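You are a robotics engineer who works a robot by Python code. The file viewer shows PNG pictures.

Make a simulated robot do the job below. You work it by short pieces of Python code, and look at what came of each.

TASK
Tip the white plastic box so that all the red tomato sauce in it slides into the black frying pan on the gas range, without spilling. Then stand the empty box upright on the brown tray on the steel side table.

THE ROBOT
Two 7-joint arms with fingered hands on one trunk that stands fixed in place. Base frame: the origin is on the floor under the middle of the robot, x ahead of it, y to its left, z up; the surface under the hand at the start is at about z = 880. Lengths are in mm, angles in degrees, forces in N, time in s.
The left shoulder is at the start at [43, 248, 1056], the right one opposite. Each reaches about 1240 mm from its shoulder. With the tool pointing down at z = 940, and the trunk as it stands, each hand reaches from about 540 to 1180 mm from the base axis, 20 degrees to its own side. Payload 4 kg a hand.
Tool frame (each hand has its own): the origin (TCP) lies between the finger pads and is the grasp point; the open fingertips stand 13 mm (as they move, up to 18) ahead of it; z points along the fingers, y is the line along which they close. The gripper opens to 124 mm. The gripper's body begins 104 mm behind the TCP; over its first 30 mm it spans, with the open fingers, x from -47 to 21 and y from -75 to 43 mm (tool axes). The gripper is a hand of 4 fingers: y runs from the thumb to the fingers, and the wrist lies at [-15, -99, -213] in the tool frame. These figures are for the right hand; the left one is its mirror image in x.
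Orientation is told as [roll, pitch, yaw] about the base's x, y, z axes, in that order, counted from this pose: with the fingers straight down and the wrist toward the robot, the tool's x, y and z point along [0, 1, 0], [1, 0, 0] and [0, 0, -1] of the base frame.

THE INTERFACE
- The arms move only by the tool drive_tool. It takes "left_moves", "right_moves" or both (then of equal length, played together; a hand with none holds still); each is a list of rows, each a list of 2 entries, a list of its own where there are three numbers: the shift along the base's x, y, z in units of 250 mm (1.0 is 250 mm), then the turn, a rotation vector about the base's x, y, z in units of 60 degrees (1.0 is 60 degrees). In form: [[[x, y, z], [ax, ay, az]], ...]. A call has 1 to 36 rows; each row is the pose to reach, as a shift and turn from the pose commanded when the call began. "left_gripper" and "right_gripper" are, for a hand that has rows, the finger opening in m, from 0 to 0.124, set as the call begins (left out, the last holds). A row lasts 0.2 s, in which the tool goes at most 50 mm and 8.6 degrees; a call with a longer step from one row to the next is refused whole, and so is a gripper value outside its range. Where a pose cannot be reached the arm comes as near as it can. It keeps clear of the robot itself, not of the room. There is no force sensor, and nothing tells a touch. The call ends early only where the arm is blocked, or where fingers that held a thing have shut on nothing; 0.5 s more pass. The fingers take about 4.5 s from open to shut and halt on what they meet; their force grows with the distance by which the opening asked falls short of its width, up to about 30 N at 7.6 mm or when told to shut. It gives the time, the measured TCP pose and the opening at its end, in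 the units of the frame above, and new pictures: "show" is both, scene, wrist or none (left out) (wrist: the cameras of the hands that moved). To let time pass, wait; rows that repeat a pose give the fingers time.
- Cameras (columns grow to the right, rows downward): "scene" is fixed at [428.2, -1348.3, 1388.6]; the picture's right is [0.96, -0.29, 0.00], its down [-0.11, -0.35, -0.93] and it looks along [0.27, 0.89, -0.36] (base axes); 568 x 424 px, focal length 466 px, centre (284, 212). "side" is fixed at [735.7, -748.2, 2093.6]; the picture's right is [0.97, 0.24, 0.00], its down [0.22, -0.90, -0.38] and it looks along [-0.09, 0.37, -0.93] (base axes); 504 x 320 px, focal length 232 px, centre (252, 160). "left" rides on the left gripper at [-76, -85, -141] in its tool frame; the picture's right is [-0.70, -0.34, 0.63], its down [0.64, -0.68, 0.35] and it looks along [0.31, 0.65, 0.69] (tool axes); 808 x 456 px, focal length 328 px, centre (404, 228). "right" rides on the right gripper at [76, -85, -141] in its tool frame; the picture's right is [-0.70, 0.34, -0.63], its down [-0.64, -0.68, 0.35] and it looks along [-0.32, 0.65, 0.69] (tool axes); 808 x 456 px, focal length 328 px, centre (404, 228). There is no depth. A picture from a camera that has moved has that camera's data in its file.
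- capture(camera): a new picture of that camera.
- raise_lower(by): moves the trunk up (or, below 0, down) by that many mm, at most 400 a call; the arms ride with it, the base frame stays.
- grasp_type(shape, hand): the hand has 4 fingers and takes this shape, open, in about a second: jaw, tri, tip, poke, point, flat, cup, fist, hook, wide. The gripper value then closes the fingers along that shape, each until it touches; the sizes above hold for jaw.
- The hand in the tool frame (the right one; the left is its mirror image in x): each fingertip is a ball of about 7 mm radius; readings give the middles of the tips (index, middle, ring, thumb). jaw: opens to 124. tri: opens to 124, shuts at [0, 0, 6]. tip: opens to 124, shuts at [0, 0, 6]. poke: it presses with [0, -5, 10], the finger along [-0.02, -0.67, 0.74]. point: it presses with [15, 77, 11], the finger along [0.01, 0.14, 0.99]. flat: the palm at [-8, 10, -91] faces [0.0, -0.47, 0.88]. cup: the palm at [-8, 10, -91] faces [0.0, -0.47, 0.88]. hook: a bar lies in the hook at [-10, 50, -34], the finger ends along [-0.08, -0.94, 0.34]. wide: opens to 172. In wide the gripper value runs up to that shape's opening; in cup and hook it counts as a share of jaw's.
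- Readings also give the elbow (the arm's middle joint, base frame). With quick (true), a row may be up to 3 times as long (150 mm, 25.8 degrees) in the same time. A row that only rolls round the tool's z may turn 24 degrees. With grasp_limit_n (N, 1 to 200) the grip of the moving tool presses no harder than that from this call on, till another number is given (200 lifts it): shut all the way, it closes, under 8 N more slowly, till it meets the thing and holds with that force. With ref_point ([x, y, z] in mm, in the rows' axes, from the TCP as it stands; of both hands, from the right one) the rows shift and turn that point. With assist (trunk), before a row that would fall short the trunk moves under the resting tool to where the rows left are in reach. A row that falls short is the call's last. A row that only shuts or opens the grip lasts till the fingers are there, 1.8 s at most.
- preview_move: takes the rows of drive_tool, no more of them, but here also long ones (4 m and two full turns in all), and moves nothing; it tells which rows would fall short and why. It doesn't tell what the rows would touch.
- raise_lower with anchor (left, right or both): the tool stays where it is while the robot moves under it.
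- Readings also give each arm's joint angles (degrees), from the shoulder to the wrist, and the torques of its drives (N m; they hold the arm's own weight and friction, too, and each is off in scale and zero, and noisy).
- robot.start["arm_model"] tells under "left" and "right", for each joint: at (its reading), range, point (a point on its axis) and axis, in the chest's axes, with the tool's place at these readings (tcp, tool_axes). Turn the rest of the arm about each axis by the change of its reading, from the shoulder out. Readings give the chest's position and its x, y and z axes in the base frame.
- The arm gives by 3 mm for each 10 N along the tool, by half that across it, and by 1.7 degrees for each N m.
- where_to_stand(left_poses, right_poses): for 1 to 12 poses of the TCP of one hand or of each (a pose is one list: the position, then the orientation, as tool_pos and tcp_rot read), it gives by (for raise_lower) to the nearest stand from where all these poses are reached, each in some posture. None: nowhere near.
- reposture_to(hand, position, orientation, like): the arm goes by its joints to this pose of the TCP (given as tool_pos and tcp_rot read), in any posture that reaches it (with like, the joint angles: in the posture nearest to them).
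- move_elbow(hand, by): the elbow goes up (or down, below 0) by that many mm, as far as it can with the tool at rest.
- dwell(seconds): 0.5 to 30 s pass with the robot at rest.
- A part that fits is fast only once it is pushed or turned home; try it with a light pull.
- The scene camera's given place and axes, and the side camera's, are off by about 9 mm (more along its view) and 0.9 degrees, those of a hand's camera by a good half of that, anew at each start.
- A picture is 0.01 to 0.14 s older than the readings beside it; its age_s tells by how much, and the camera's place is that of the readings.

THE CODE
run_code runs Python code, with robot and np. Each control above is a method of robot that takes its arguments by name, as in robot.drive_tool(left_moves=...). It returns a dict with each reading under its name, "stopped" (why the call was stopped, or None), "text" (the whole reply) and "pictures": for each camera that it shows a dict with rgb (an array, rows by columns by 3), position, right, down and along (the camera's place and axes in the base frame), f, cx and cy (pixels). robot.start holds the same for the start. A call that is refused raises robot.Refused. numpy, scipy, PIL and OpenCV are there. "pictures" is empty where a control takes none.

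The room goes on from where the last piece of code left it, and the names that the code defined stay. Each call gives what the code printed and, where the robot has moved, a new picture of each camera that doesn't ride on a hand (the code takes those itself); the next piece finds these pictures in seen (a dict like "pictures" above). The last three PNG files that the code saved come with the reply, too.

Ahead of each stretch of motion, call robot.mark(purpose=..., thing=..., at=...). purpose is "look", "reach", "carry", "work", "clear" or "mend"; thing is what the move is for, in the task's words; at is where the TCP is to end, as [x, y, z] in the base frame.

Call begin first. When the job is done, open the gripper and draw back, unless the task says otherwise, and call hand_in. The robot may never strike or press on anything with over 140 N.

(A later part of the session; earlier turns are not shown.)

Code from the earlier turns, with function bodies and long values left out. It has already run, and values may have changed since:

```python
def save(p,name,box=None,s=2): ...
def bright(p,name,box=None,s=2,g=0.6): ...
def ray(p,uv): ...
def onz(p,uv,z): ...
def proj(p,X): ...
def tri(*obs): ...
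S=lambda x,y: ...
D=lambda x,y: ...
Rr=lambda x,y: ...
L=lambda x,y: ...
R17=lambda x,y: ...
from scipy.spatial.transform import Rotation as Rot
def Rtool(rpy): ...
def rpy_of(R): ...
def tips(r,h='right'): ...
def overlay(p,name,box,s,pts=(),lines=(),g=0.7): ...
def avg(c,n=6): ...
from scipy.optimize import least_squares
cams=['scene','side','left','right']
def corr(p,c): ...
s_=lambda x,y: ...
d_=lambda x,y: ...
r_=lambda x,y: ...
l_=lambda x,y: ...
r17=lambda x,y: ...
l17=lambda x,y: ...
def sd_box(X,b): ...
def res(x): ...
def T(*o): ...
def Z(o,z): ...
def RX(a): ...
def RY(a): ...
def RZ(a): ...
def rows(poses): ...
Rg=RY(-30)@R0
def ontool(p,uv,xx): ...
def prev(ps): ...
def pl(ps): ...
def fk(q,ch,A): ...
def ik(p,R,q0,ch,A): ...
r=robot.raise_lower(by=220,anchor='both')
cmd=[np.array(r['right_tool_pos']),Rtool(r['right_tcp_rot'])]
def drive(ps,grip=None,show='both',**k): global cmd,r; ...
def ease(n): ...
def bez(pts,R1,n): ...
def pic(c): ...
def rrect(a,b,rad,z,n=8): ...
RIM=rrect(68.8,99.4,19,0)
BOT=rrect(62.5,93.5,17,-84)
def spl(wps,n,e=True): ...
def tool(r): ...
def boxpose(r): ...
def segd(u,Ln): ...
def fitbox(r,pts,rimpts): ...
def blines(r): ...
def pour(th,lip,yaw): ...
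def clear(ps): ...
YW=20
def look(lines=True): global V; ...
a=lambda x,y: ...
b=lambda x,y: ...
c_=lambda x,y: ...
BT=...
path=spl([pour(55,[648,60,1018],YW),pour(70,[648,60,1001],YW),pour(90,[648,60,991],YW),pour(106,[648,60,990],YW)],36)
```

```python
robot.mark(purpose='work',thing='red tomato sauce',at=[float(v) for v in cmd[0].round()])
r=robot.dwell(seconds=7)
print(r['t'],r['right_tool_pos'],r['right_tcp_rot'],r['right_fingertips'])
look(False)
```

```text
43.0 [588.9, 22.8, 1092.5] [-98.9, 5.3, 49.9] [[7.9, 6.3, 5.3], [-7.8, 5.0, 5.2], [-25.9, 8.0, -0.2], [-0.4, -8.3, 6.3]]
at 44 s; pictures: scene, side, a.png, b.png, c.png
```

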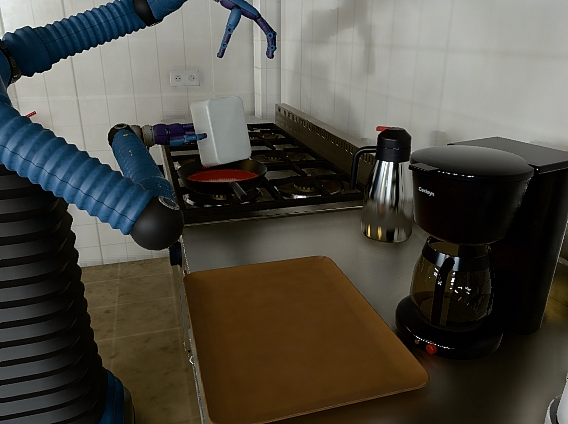

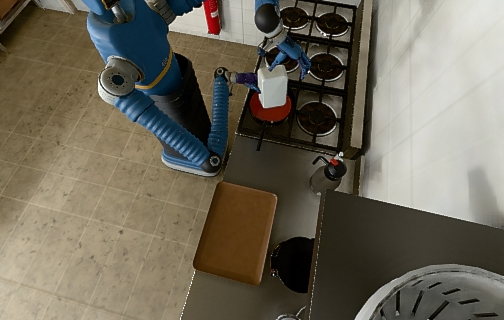

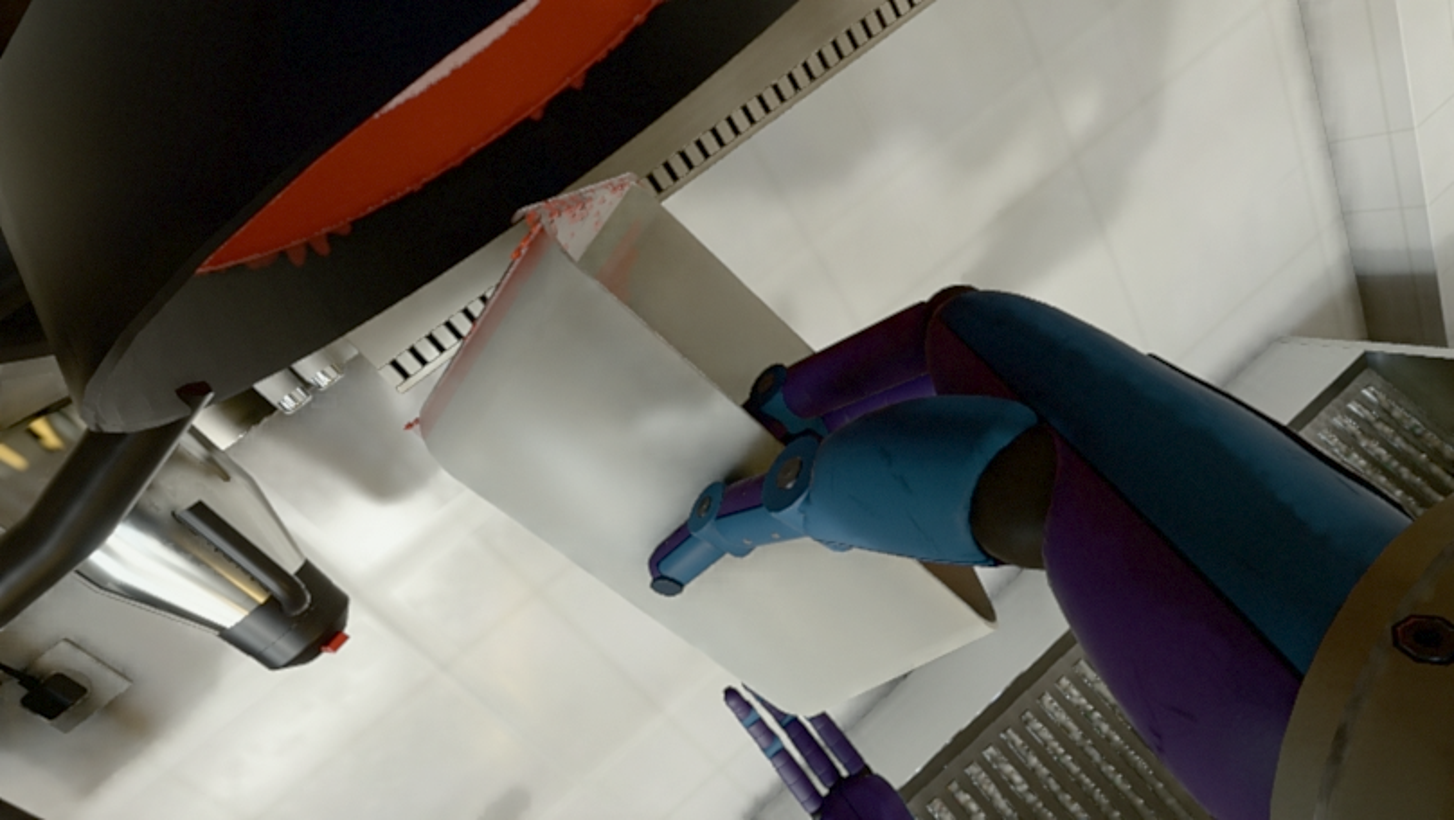

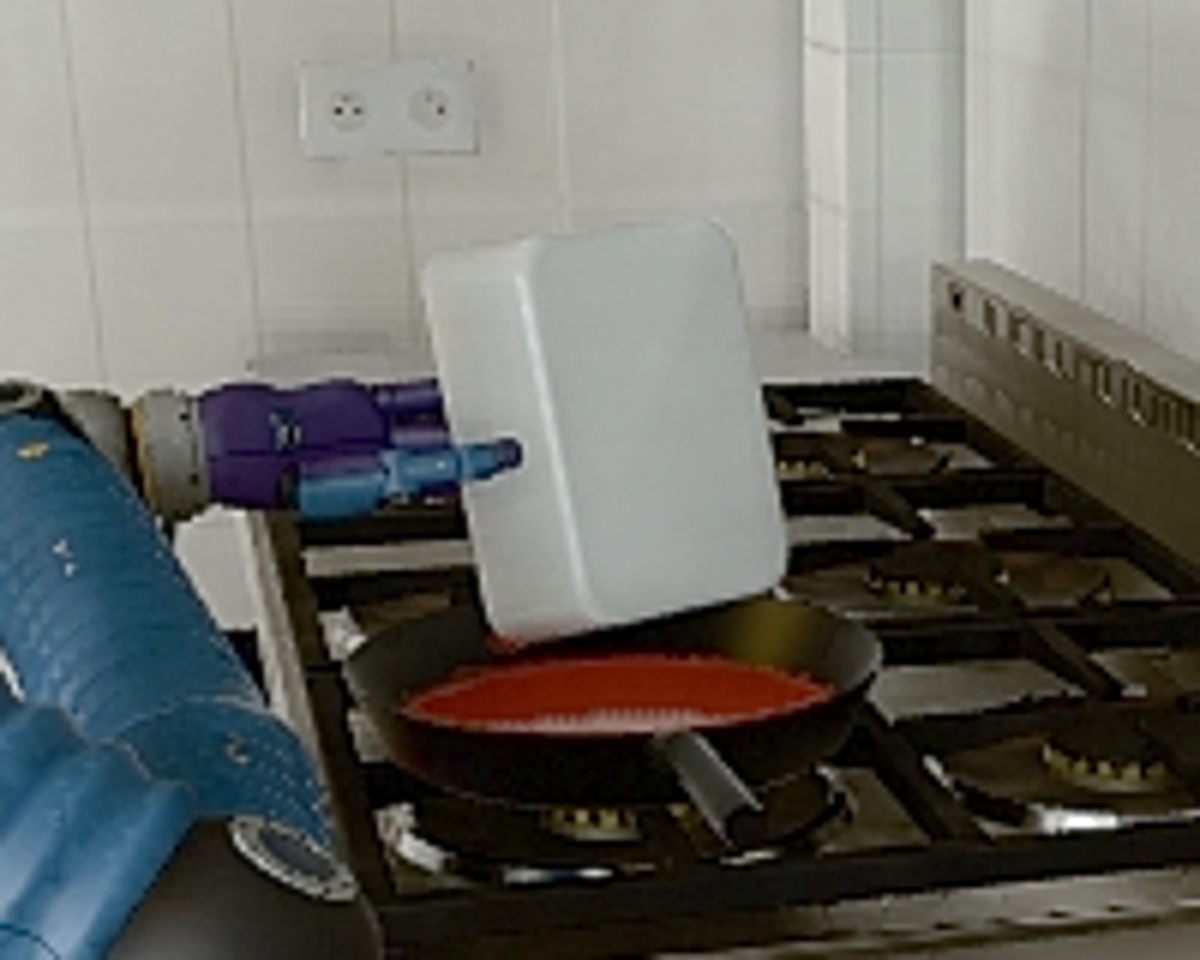

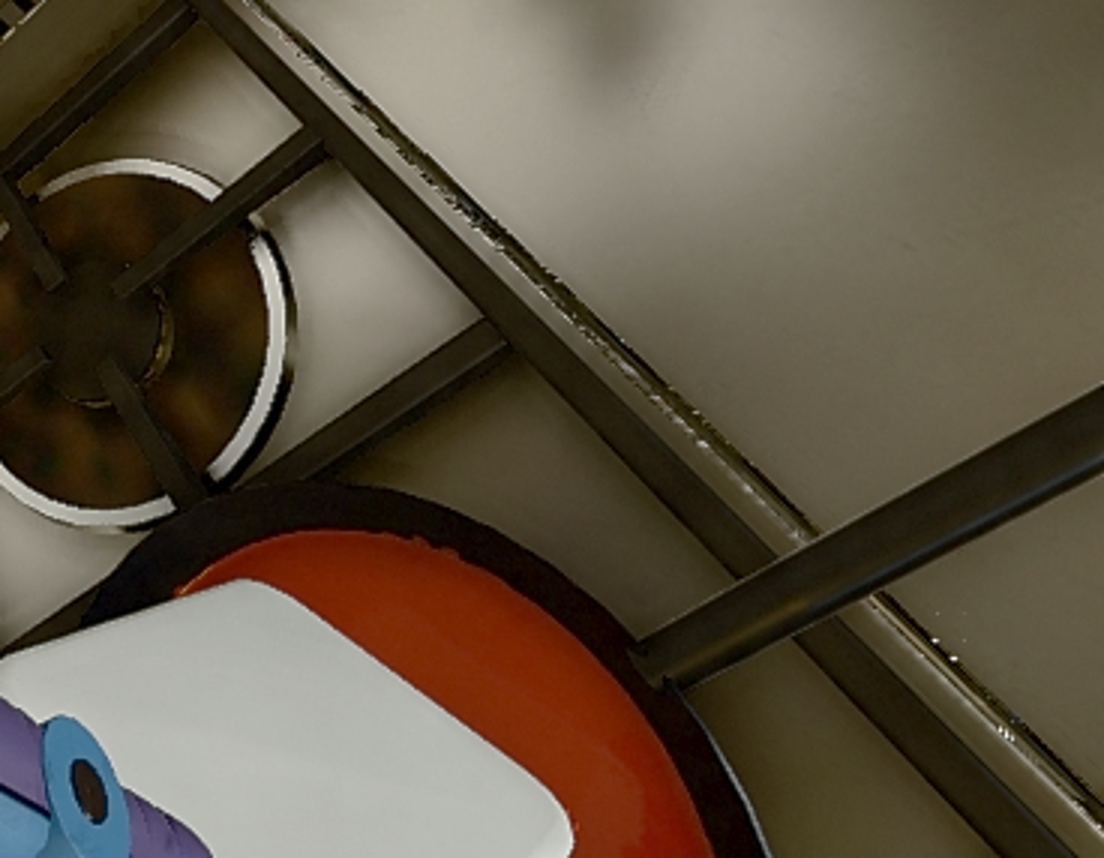

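```python
def silfit(r,pts,sil,rimpts):
    from scipy.spatial import ConvexHull
    c0,Q0=boxpose(r)
    def ps(x):return c0+x[:3],Rot.from_rotvec(x[3:],degrees=True).as_matrix()@Q0
    def e(x):
        c,Q=ps(x);o=list(x*.02)
        for (p,uv),X in pts:o+=list((proj(p,c+Q@np.array(X))-uv)*.5)
        for p,uv in rimpts:o.append(segd(np.array(uv),proj(p,c+RIM@Q.T))*.5)
        for p,uv in sil:
            h=ConvexHull(proj(p,c+np.r_[RIM,BOT]@Q.T));o.append((h.equations@np.r_[uv,1]).max()*(1 if p['f']>400 else .5))
        return o
    s=least_squares(e,np.zeros(6));c,Q=ps(s.x);print('fit',s.x,round(s.cost,1),c,Rot.from_matrix(Q).as_euler('xyz',degrees=True))
    print('tips in box',(tips(r)-c)@Q)
    p,R=tool(r);return [R.T@(c-p),R.T@Q]
RIM=rrect(68.5,97.5,19,0);BOT=rrect(62.5,91.5,17,-83);LIP=np.array([0,97.5,0])
BT1=BT
BT=silfit(r,[(a(405,428),[-61.3,91.5,-81.8])],
 [a(520,535),a(620,600),a(740,682),a(900,668),a(997,624),a(780,318),a(690,222),a(635,174),a(470,335),
  b(422,275),b(440,400),b(480,590),b(480,247),b(620,226),b(715,217),b(760,380),b(787,570),b(680,612),c_(240,579),c_(100,618),c_(420,690),c_(576,830)],[a(590,280),a(700,375),a(950,592)])
print(Rot.from_matrix(Rg@BT[1]).as_euler('xyz',degrees=True))
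overlay(V['right'],'a.png',None,1.8,[],blines(r))
overlay(V['right'],'b.png',(210,70,420,260),5,g=0.8)
```

```text
fit [-3.5  3.9 -0.9  3.3  1.   4.9] 12.7 [ 633.5   90.6 1087.3] [-102.6   -0.2   24.9]
tips in box [[-61.2  12.1 -44.6]
 [-62.1  -3.6 -45.7]
 [-61.3 -21.9 -40.3]
 [-73.7   3.9 -52.2]]
[-2.2 -4.4 -1.2]
at 44 s; pictures: a.png, b.png
```

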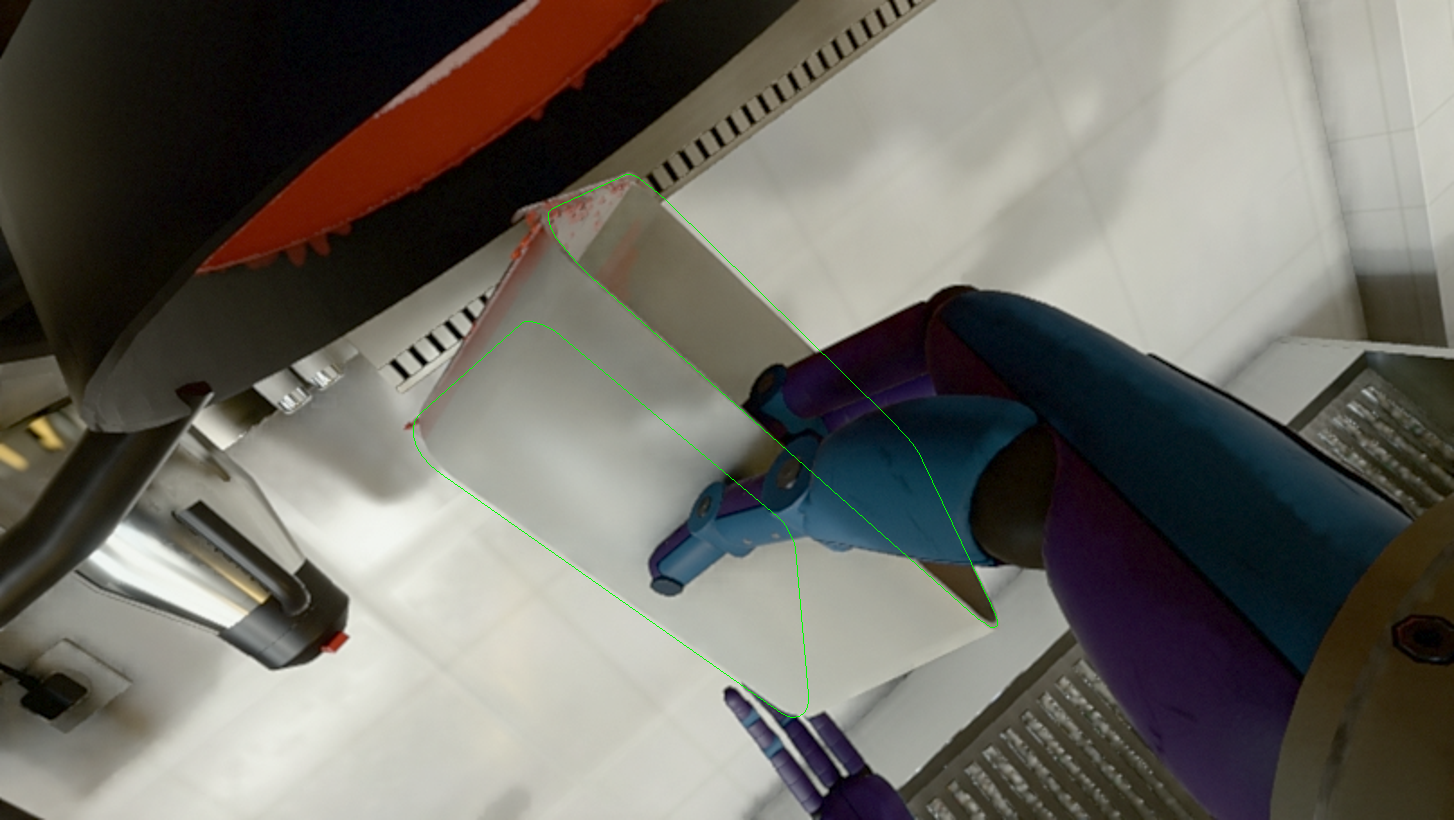

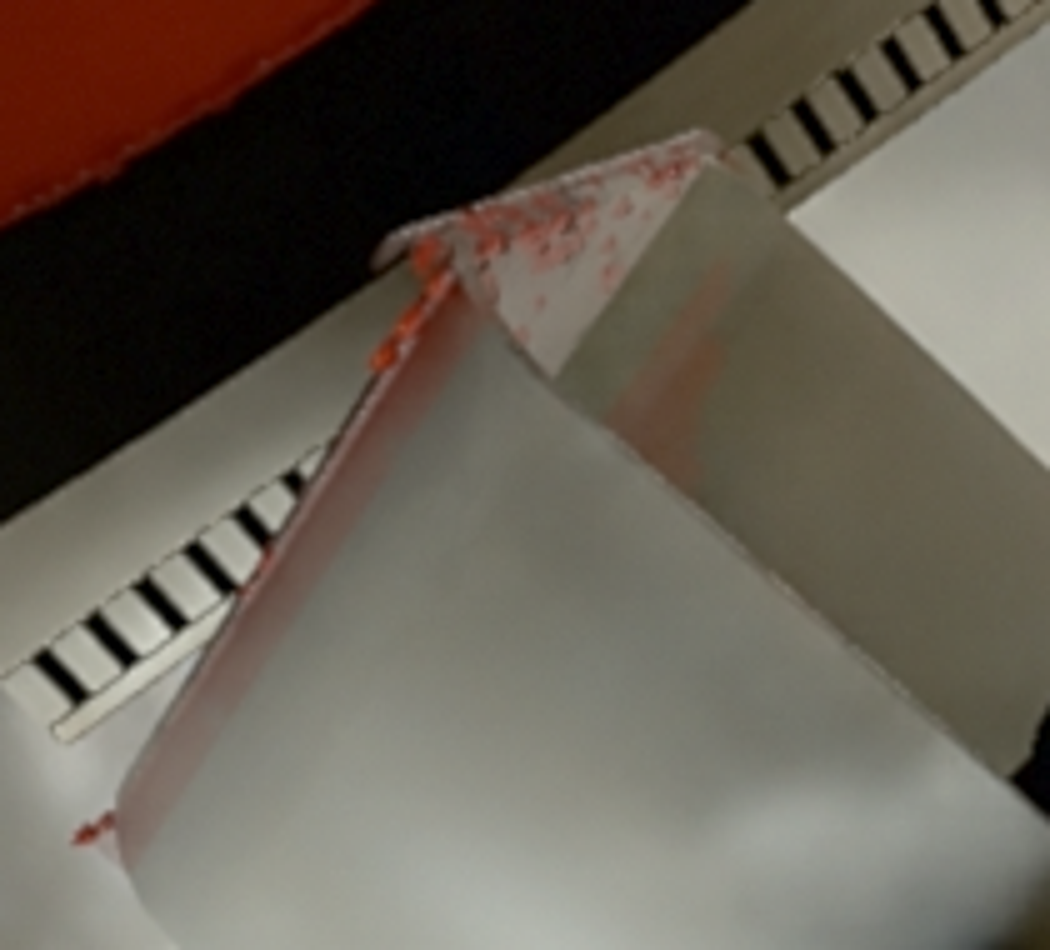

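```python
path=spl([pour(130,[648,62,990],27)],10)
print(prev(path));clear(path[-1:])
robot.mark(purpose='work',thing='red tomato sauce',at=[float(v) for v in path[-1][0].round()])
drive(path,show='none')
p_=pic('right');overlay(p_,'a.png',(150,0,420,260),4,g=0.8)
r=robot.dwell(seconds=4)
V={c:pic(c) for c in cams}
overlay(V['right'],'b.png',(150,0,420,260),4,g=0.8)
overlay(V['right'],'c.png',None,1.8,[],blines(r))
```

```text
every row is in reach
[ 574.2   55.  1089.2] lip [648.  62. 990.] low 990 handle 90 rim 74 cam [438.   15.9 976. ] wrist [ 354.1   88.5 1012.8]
{'stopped': None, 't': 46.9, 'right_tool_pos': [574.4, 55.6, 1091.2], 'right_tcp_rot': [-124.4, 16.2, 47.3], 'right_opening': 0.0, 'right_shape': 'wide', 'right_fingertips': [[7.9, 6.3, 5.3], [-7.8, 5.0, 5.2], [-25.9, 8.0, -0.2], [0.2, -6.9, 5.9]], 'right_joint angles': [58.0, 19.2, -95.7, 122.6, -50.7, -98.5, -40.3], 'right_joint torques': [34.54, -2.43, 15.17, 9.45, -1.37, 0.15, -0.09], 'right_elbow': [432.4, -385.8, 1013.7], "right joints allow a turn about the tool's z of": [190.0, -110.0], 'trunk travel left (down, up)': [-440.0, 38.0], 'chest position': [-23.0, 0.1, 1284.1], 'chest axes': [[1.0, 0.0, -0.0091], [0.0, 1.0, -0.0004], [0.0091, 0.0004, 1.0]]}
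at 51 s; pictures: scene, side, a.png, b.png, c.png
```

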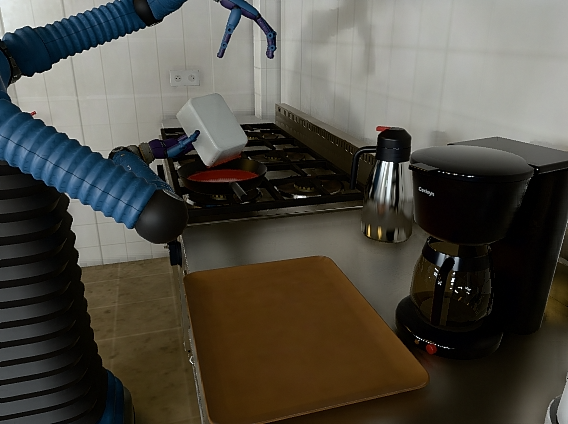

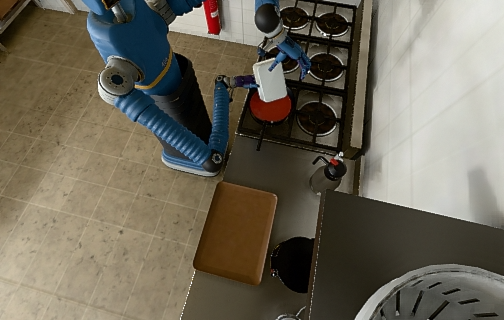

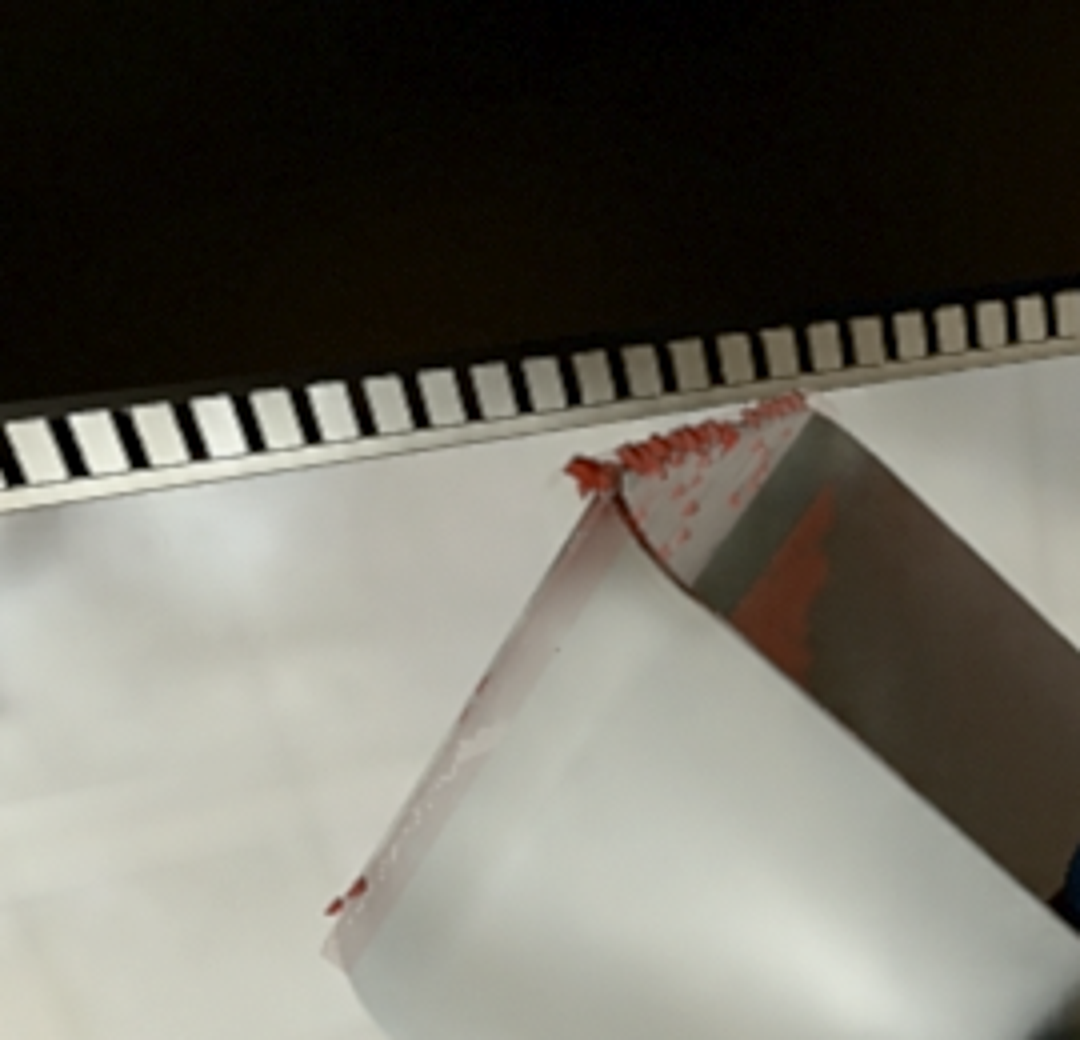

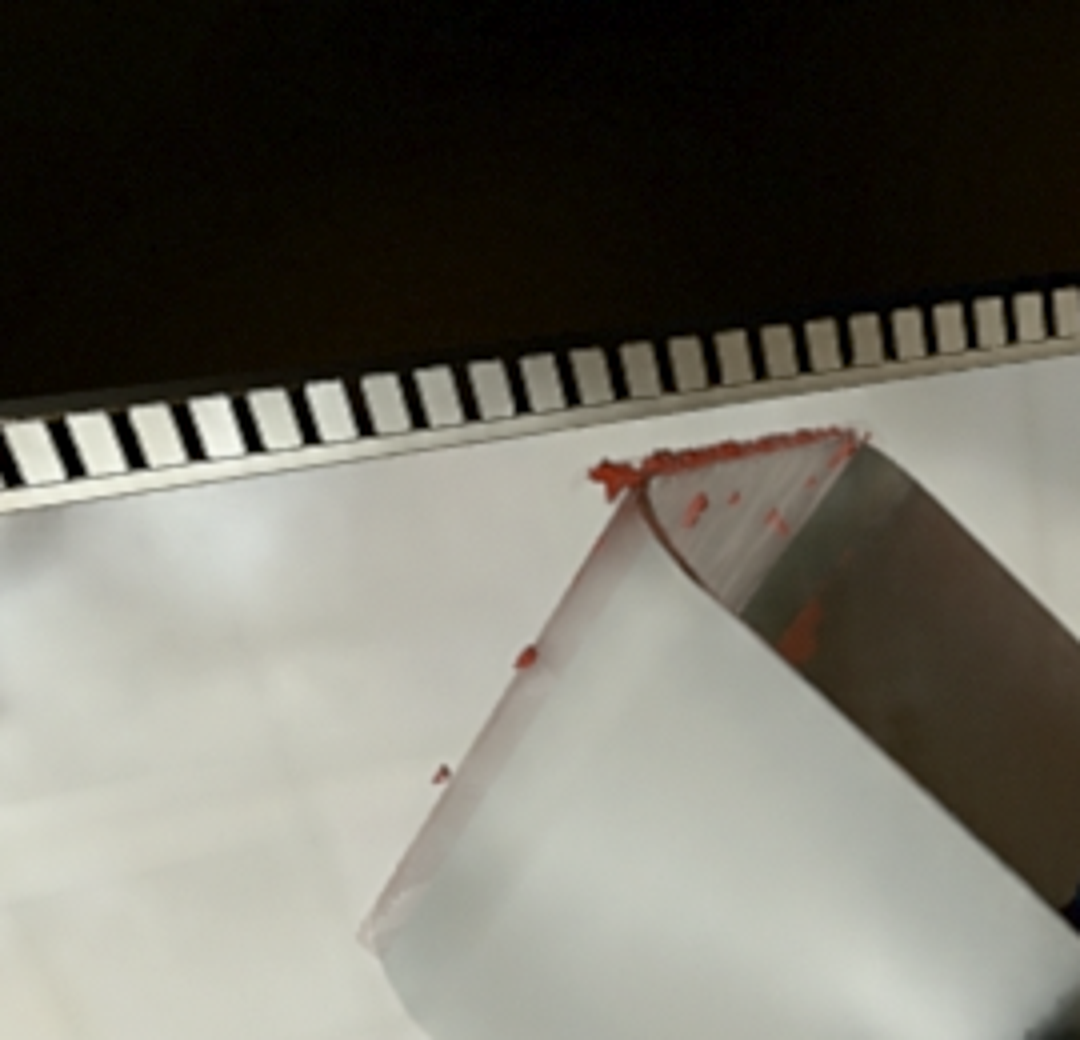

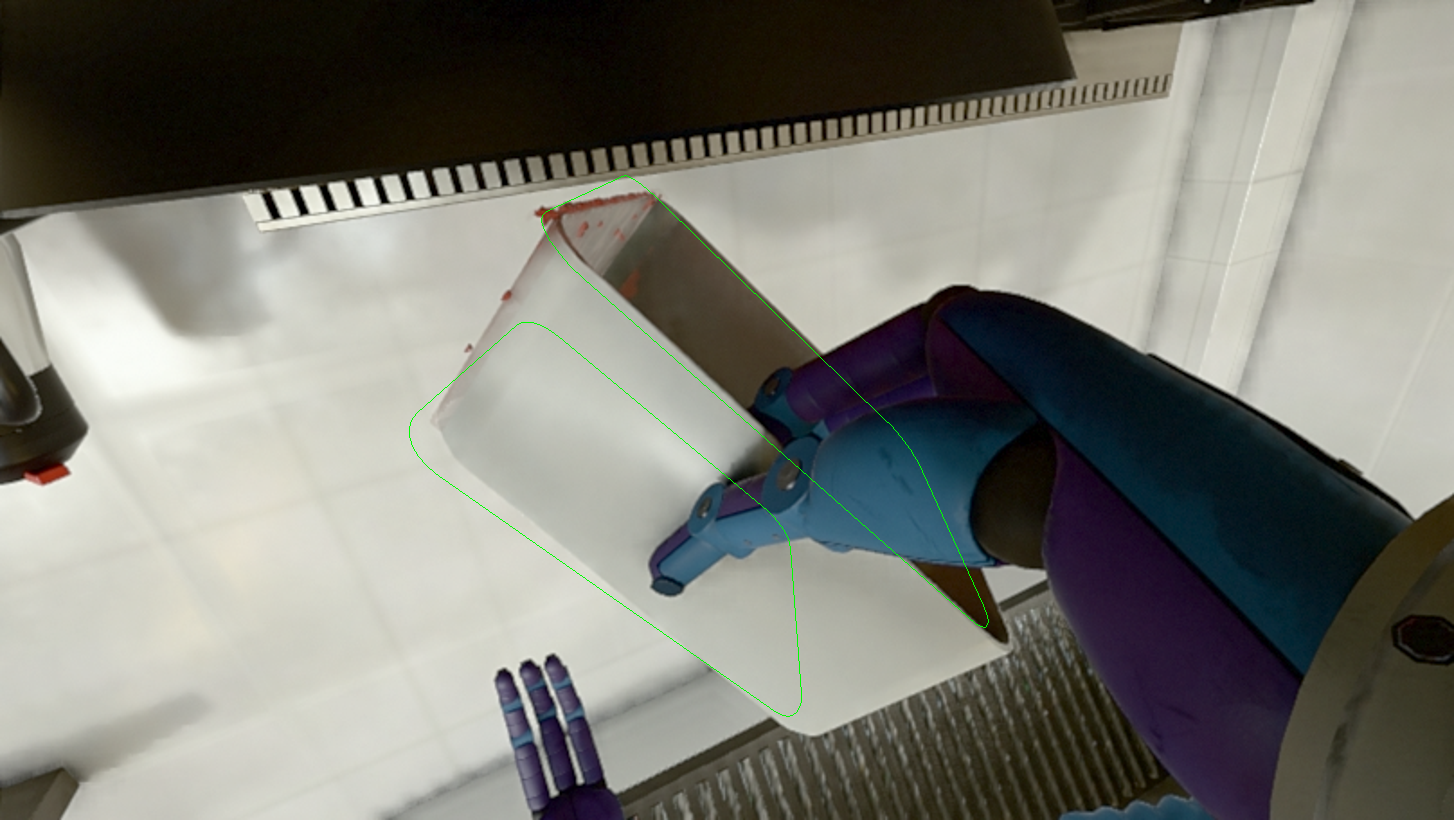

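```python
path=spl([pour(90,[648,60,1002],22),pour(55,[648,60,1030],18),pour(25,[652,50,1080],14),pour(0,[660,20,1118],10)],25)
print(prev(path));clear(path[::4]+path[-1:])
robot.mark(purpose='carry',thing='white plastic box',at=[float(v) for v in path[-1][0].round()])
drive(path,show='none')
look()
```

```text
every row is in reach
[ 574.7   54.  1089.5] lip [648.1  61.8 990. ] low 990 handle 90 rim 74 cam [437.9  16.1 976.6] wrist [ 354.3   88.5 1014.3]
[ 584.5   33.6 1093.5] lip [648.8  59.  990.7] low 991 handle 72 rim 75 cam [436.7  20.9 989.2] wrist [ 359.7   86.3 1048.1]
[ 598.9   -1.8 1095.5] lip [ 648.2   59.7 1000. ] low 1000 handle 48 rim 53 cam [ 436.1   28.4 1021.6] wrist [ 374.8   67.9 1112.9]
[ 609.1  -38.7 1083.9] lip [ 648.1   60.5 1020.8] low 988 handle 43 rim 41 cam [ 440.3   25.  1065.7] wrist [ 399.1   16.6 1174.7]
[ 609.9  -61.8 1081.1] lip [ 650.2   54.6 1067.7] low 1000 handle 56 rim 54 cam [ 447.6    6.9 1123.6] wrist [ 420.5  -52.7 1220.4]
[ 609.2  -77.7 1077.7] lip [ 656.8   33.2 1105.5] low 1024 handle 51 rim 61 cam [ 456.   -24.  1158.7] wrist [ 431.9 -115.1 1227.9]
[ 608.3  -84.1 1075.1] lip [ 660.   20. 1118.] low 1035 handle 38 rim 61 cam [ 459.3  -39.9 1168.5] wrist [ 434.5 -140.  1223.7]
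[ 608.3  -84.1 1075.1] lip [ 660.   20. 1118.] low 1035 handle 38 rim 61 cam [ 459.3  -39.9 1168.5] wrist [ 434.5 -140.  1223.7]
{'stopped': None, 't': 56.7, 'right_tool_pos': [606.2, -82.1, 1077.0], 'right_tcp_rot': [2.0, -25.8, 10.1], 'right_opening': 0.0, 'right_shape': 'wide', 'right_fingertips': [[6.7, 5.9, 4.9], [-9.2, 3.7, 4.9], [-25.1, 5.1, -0.4], [-1.7, -7.1, 6.1]], 'right_joint angles': [24.6, 12.5, -23.7, 137.3, 4.2, -93.0, 22.9], 'right_joint torques': [27.19, 0.71, 6.16, 9.38, -0.53, 1.31, 0.0], 'right_elbow': [251.0, -347.0, 834.8], "right joints allow a turn about the tool's z of": [60.0, -180.0], 'trunk travel left (down, up)': [-440.0, 38.0], 'chest position': [-24.6, -0.8, 1282.6], 'chest axes': [[1.0, 0.0, -0.0087], [0.0, 1.0, 0.0], [0.0087, 0.0, 1.0]]}
at 57 s; pictures: scene, side, a.png, b.png, c.png
```

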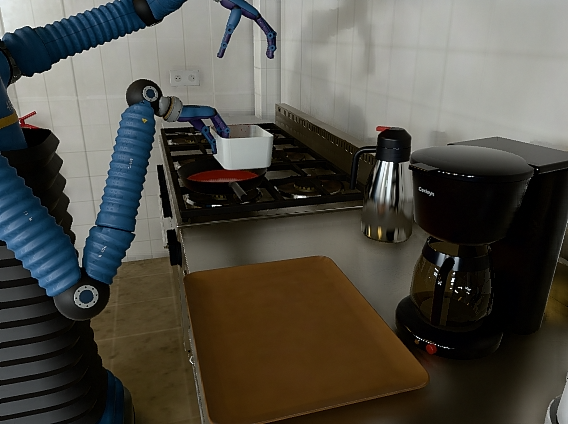

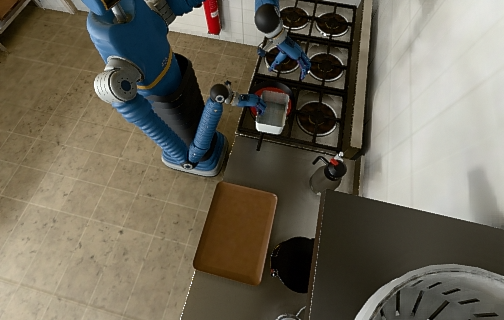

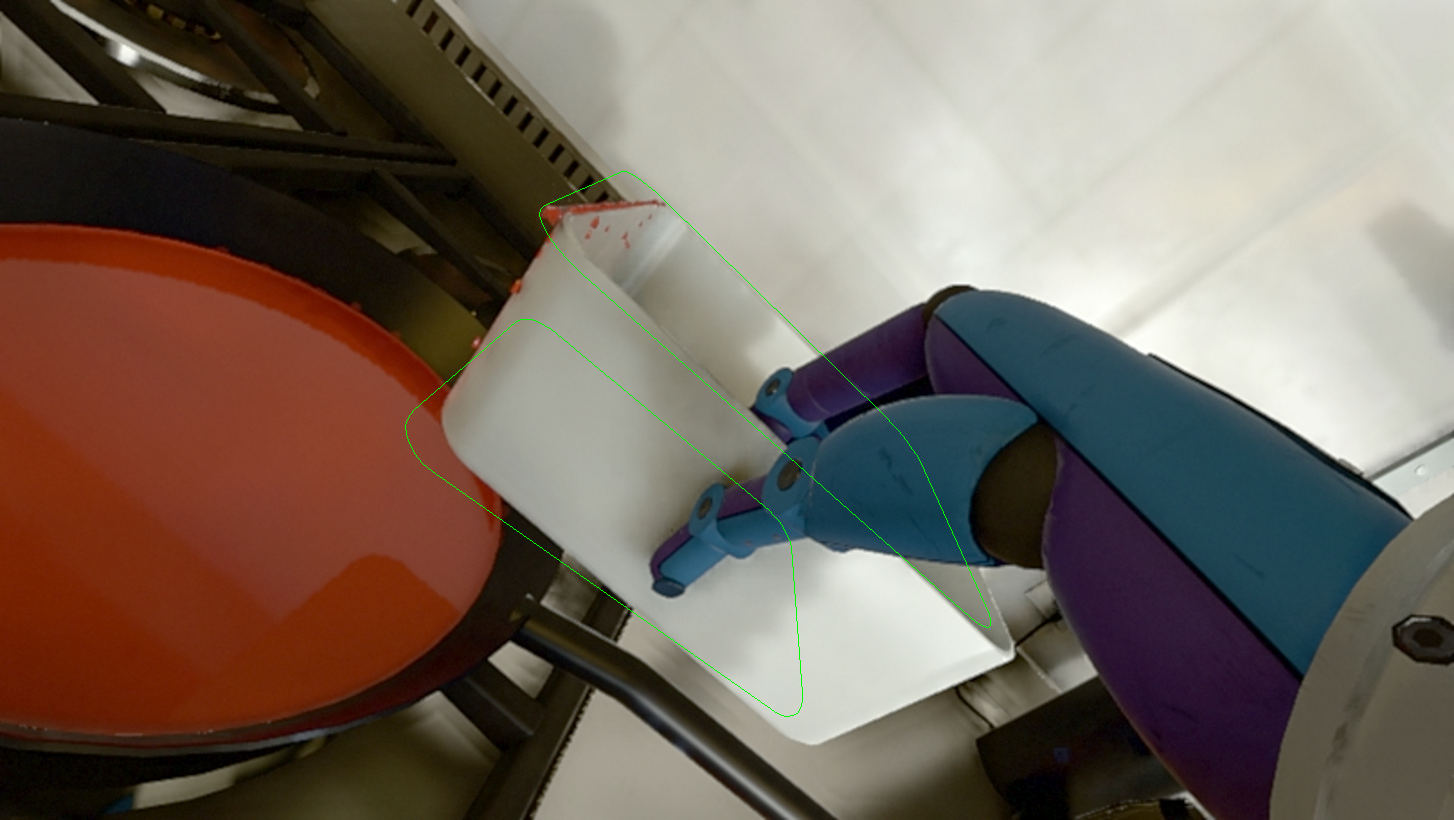

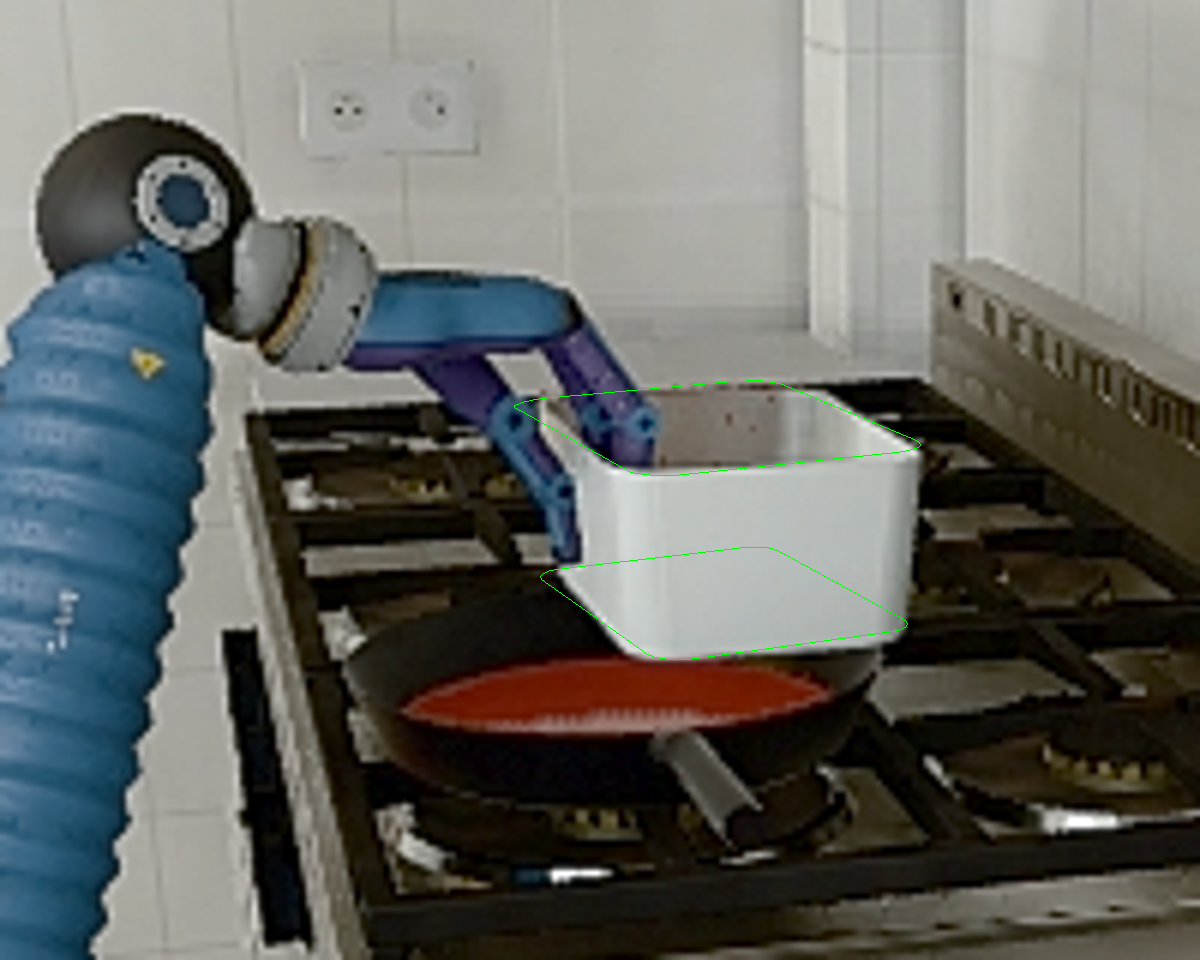

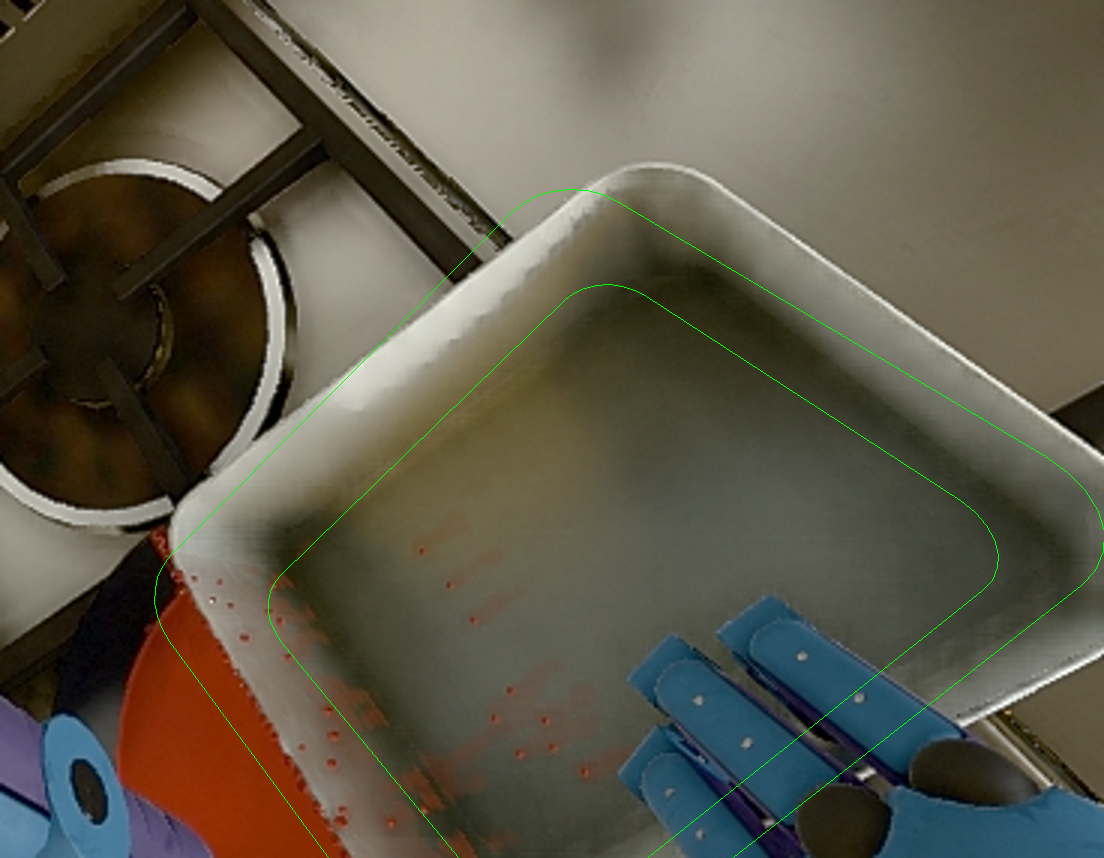

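```python
BT=silfit(r,[],
 [a(443,415),a(540,535),a(730,694),a(810,744),a(920,695),a(1015,655),a(780,315),a(700,237),
  b(920,450),b(912,560),b(790,648),b(660,660),b(590,608)],
 [c_(170,530),c_(380,348),c_(600,182),c_(660,162),c_(900,309),c_(1080,437),c_(1040,686),c_(260,700),a(650,315),a(950,598)])
def stand(c,yaw=0):
    R=RZ(yaw)@BT[1].T;return (np.array(c,float)+[0,0,83]-R@BT[0],R)
path=spl([stand([668,-260,1035],0),stand([660,-420,1020],-3),stand([648,-600,955],-5),stand([645,-640,908],-5)],22)
print(prev(path));clear(path[::3]+path[-1:])
robot.mark(purpose='carry',thing='white plastic box',at=[float(v) for v in stand([645,-640,884],-5)[0].round()])
drive(path,show='none')
V={c:pic(c) for c in cams}
overlay(V['right'],'a.png',None,1.8,[],blines(r))
overlay(V['scene'],'b.png',(170,210,410,400),5,[],blines(r))
```

```text
fit [  1.6 -11.4   0.9  -0.8   0.7  -7.3] 4.2 [ 676.3  -85.4 1121.1] [-1.3  0.5  2.4]
tips in box [[-63.1  15.1 -46. ]
 [-62.7  -0.9 -47.8]
 [-61.4 -17.  -43.2]
 [-72.8   5.5 -53.3]]
every row is in reach
[ 608.1  -87.5 1075.1] lip [ 673.9    6.4 1117.5] low 1034 handle 40 rim 61 cam [ 459.1  -43.3 1168.5] wrist [ 434.2 -143.3 1223.6]
[ 605.2 -134.4 1075. ] lip [ 671.9  -41.5 1118.2] low 1035 handle 38 rim 61 cam [ 456.2  -88.9 1167.8] wrist [ 429.8 -188.9 1222.1]
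[ 600.2 -222.  1074. ] lip [ 668.8 -131.1 1118.4] low 1035 handle 36 rim 88 cam [ 451.7 -173.5 1166.1] wrist [ 422.5 -273.2 1219.5]
[ 594.7 -333.2 1068.3] lip [ 666.7 -245.  1112.9] low 1030 handle 30 rim 184 cam [ 448.1 -279.3 1160.3] wrist [ 415.1 -377.9 1213.6]
[ 588.7 -448.7 1050.7] lip [ 663.6 -363.  1095.2] low 1012 handle 96 rim 295 cam [ 444.  -389.8 1142.7] wrist [ 407.7 -487.2 1196. ]
[ 582.  -550.9 1014.2] lip [ 658.8 -466.8 1058.8] low 976 handle 196 rim 395 cam [ 438.6 -488.8 1106.2] wrist [ 400.1 -585.4 1159.6]
[ 577.8 -609.   971.5] lip [ 654.9 -525.2 1016. ] low 933 handle 251 rim 450 cam [ 434.6 -546.5 1063.5] wrist [ 395.9 -643.  1116.8]
[ 576.5 -626.7  946.4] lip [ 653.5 -542.9  991. ] low 908 handle 267 rim 466 cam [ 433.3 -564.2 1038.5] wrist [ 394.5 -660.7 1091.8]
[ 576.5 -626.7  946.4] lip [ 653.5 -542.9  991. ] low 908 handle 267 rim 466 cam [ 433.3 -564.2 1038.5] wrist [ 394.5 -660.7 1091.8]
{'stopped': None, 't': 62.2, 'right_tool_pos': [575.6, -624.2, 948.5], 'right_tcp_rot': [3.1, -26.6, 2.0], 'right_opening': 0.0, 'right_shape': 'wide', 'right_fingertips': [[6.7, 5.9, 4.9], [-9.2, 3.7, 4.9], [-25.9, 4.6, -0.4], [-0.7, -7.3, 5.8]], 'right_joint angles': [-7.7, 33.5, 33.7, 117.0, 55.5, -61.0, -12.3], 'right_joint torques': [12.17, 28.44, 10.92, 12.92, 0.27, 1.41, 0.04], 'right_elbow': [-17.2, -551.5, 863.2], "right joints allow a turn about the tool's z of": [290.0, -190.0], 'trunk travel left (down, up)': [-440.0, 38.0], 'chest position': [-24.4, -4.1, 1283.7], 'chest axes': [[1.0, 0.0, -0.0077], [0.0, 1.0, 0.0026], [0.0077, -0.0026, 1.0]]}
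at 62 s; pictures: scene, side, a.png, b.png
```

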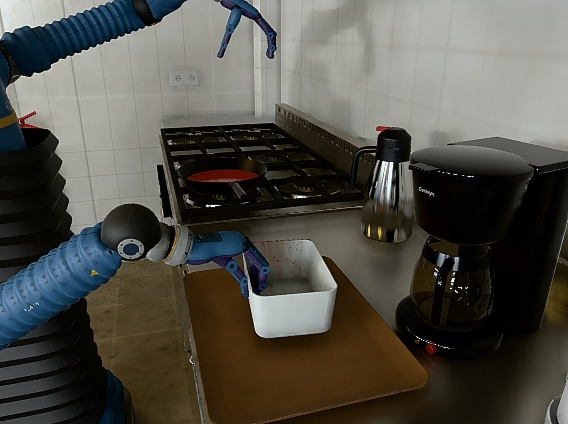

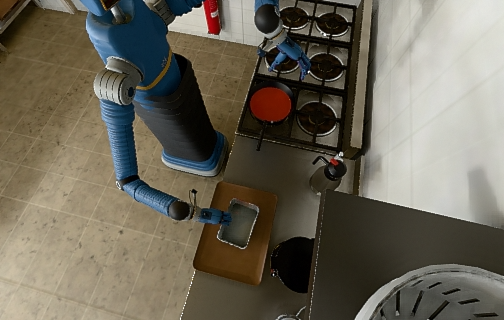

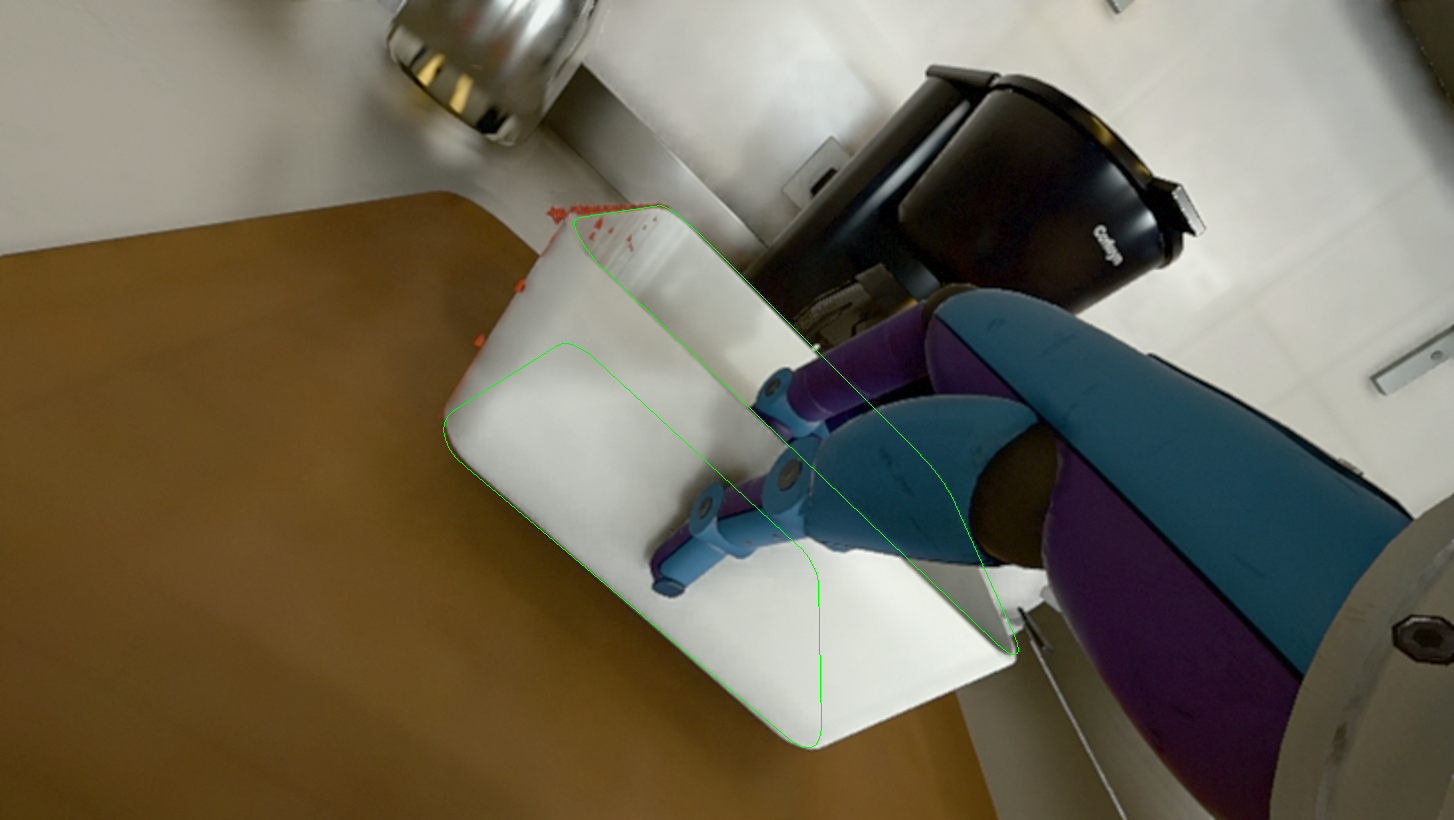

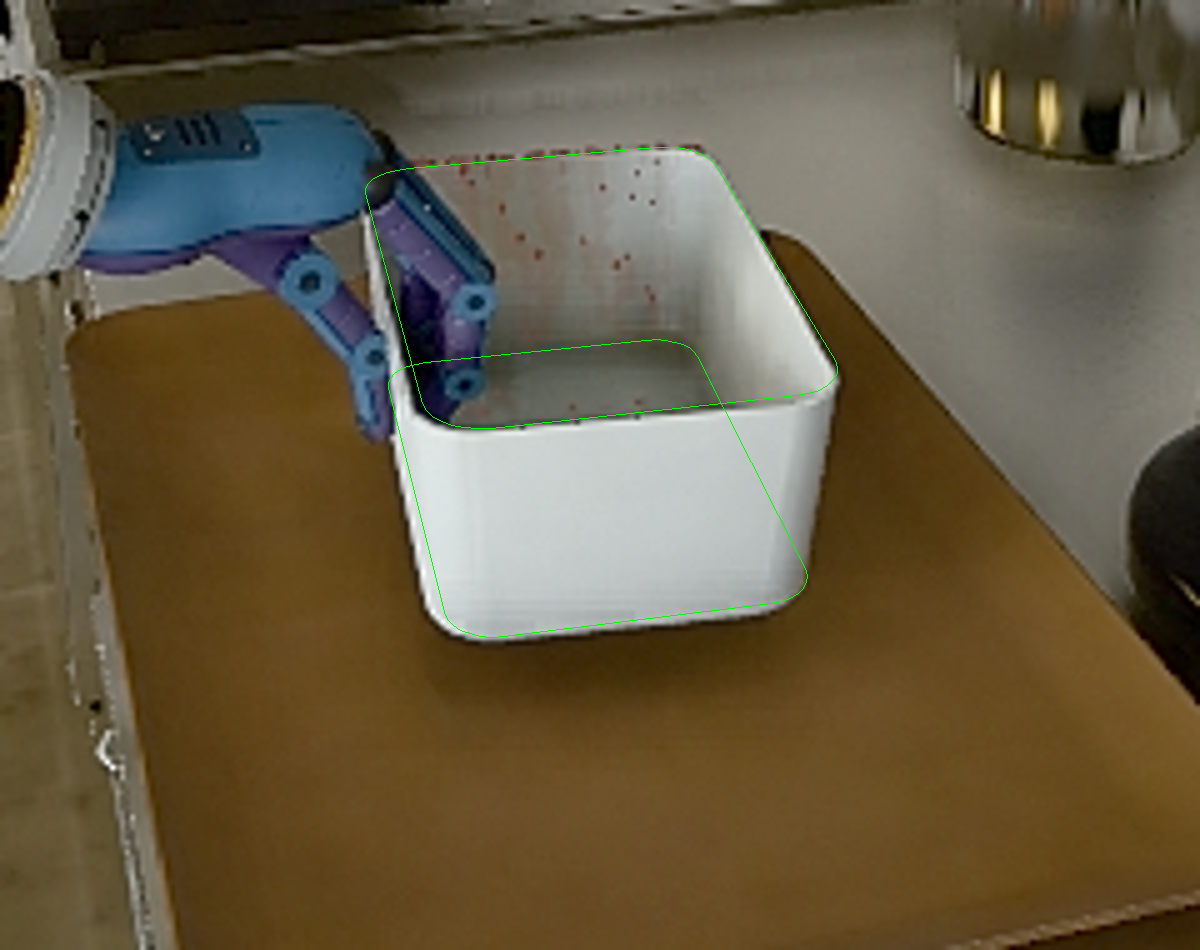

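```python
robot.mark(purpose='carry',thing='white plastic box',at=[576,-625,923])
drive(bez([cmd[0]+[0,0,-25]],cmd[1],6),show='none')
V={c:pic(c) for c in cams}
overlay(V['right'],'a.png',None,1.8,[],blines(r))
overlay(V['scene'],'b.png',(170,210,410,400),5,[],blines(r))
```

```text
{'stopped': None, 't': 63.9, 'right_tool_pos': [574.1, -625.6, 926.2], 'right_tcp_rot': [3.0, -26.7, 2.0], 'right_opening': 0.0, 'right_shape': 'wide', 'right_fingertips': [[8.6, 7.5, 5.6], [-6.1, 5.4, 5.1], [-26.1, 5.5, -0.9], [0.6, -7.0, 6.0]], 'right_joint angles': [-8.3, 32.0, 33.3, 115.8, 55.4, -59.2, -14.5], 'right_joint torques': [8.93, 25.29, 7.33, 10.55, 0.18, 0.12, -0.01], 'right_elbow': [-25.8, -538.1, 854.0], "right joints allow a turn about the tool's z of": [290.0, -190.0], 'trunk travel left (down, up)': [-440.0, 38.0], 'chest position': [-25.7, -3.1, 1283.0], 'chest axes': [[1.0, 0.0, -0.0074], [0.0001, 1.0, 0.0024], [0.0074, -0.0024, 1.0]]}
at 64 s; pictures: scene, side, a.png, b.png
```

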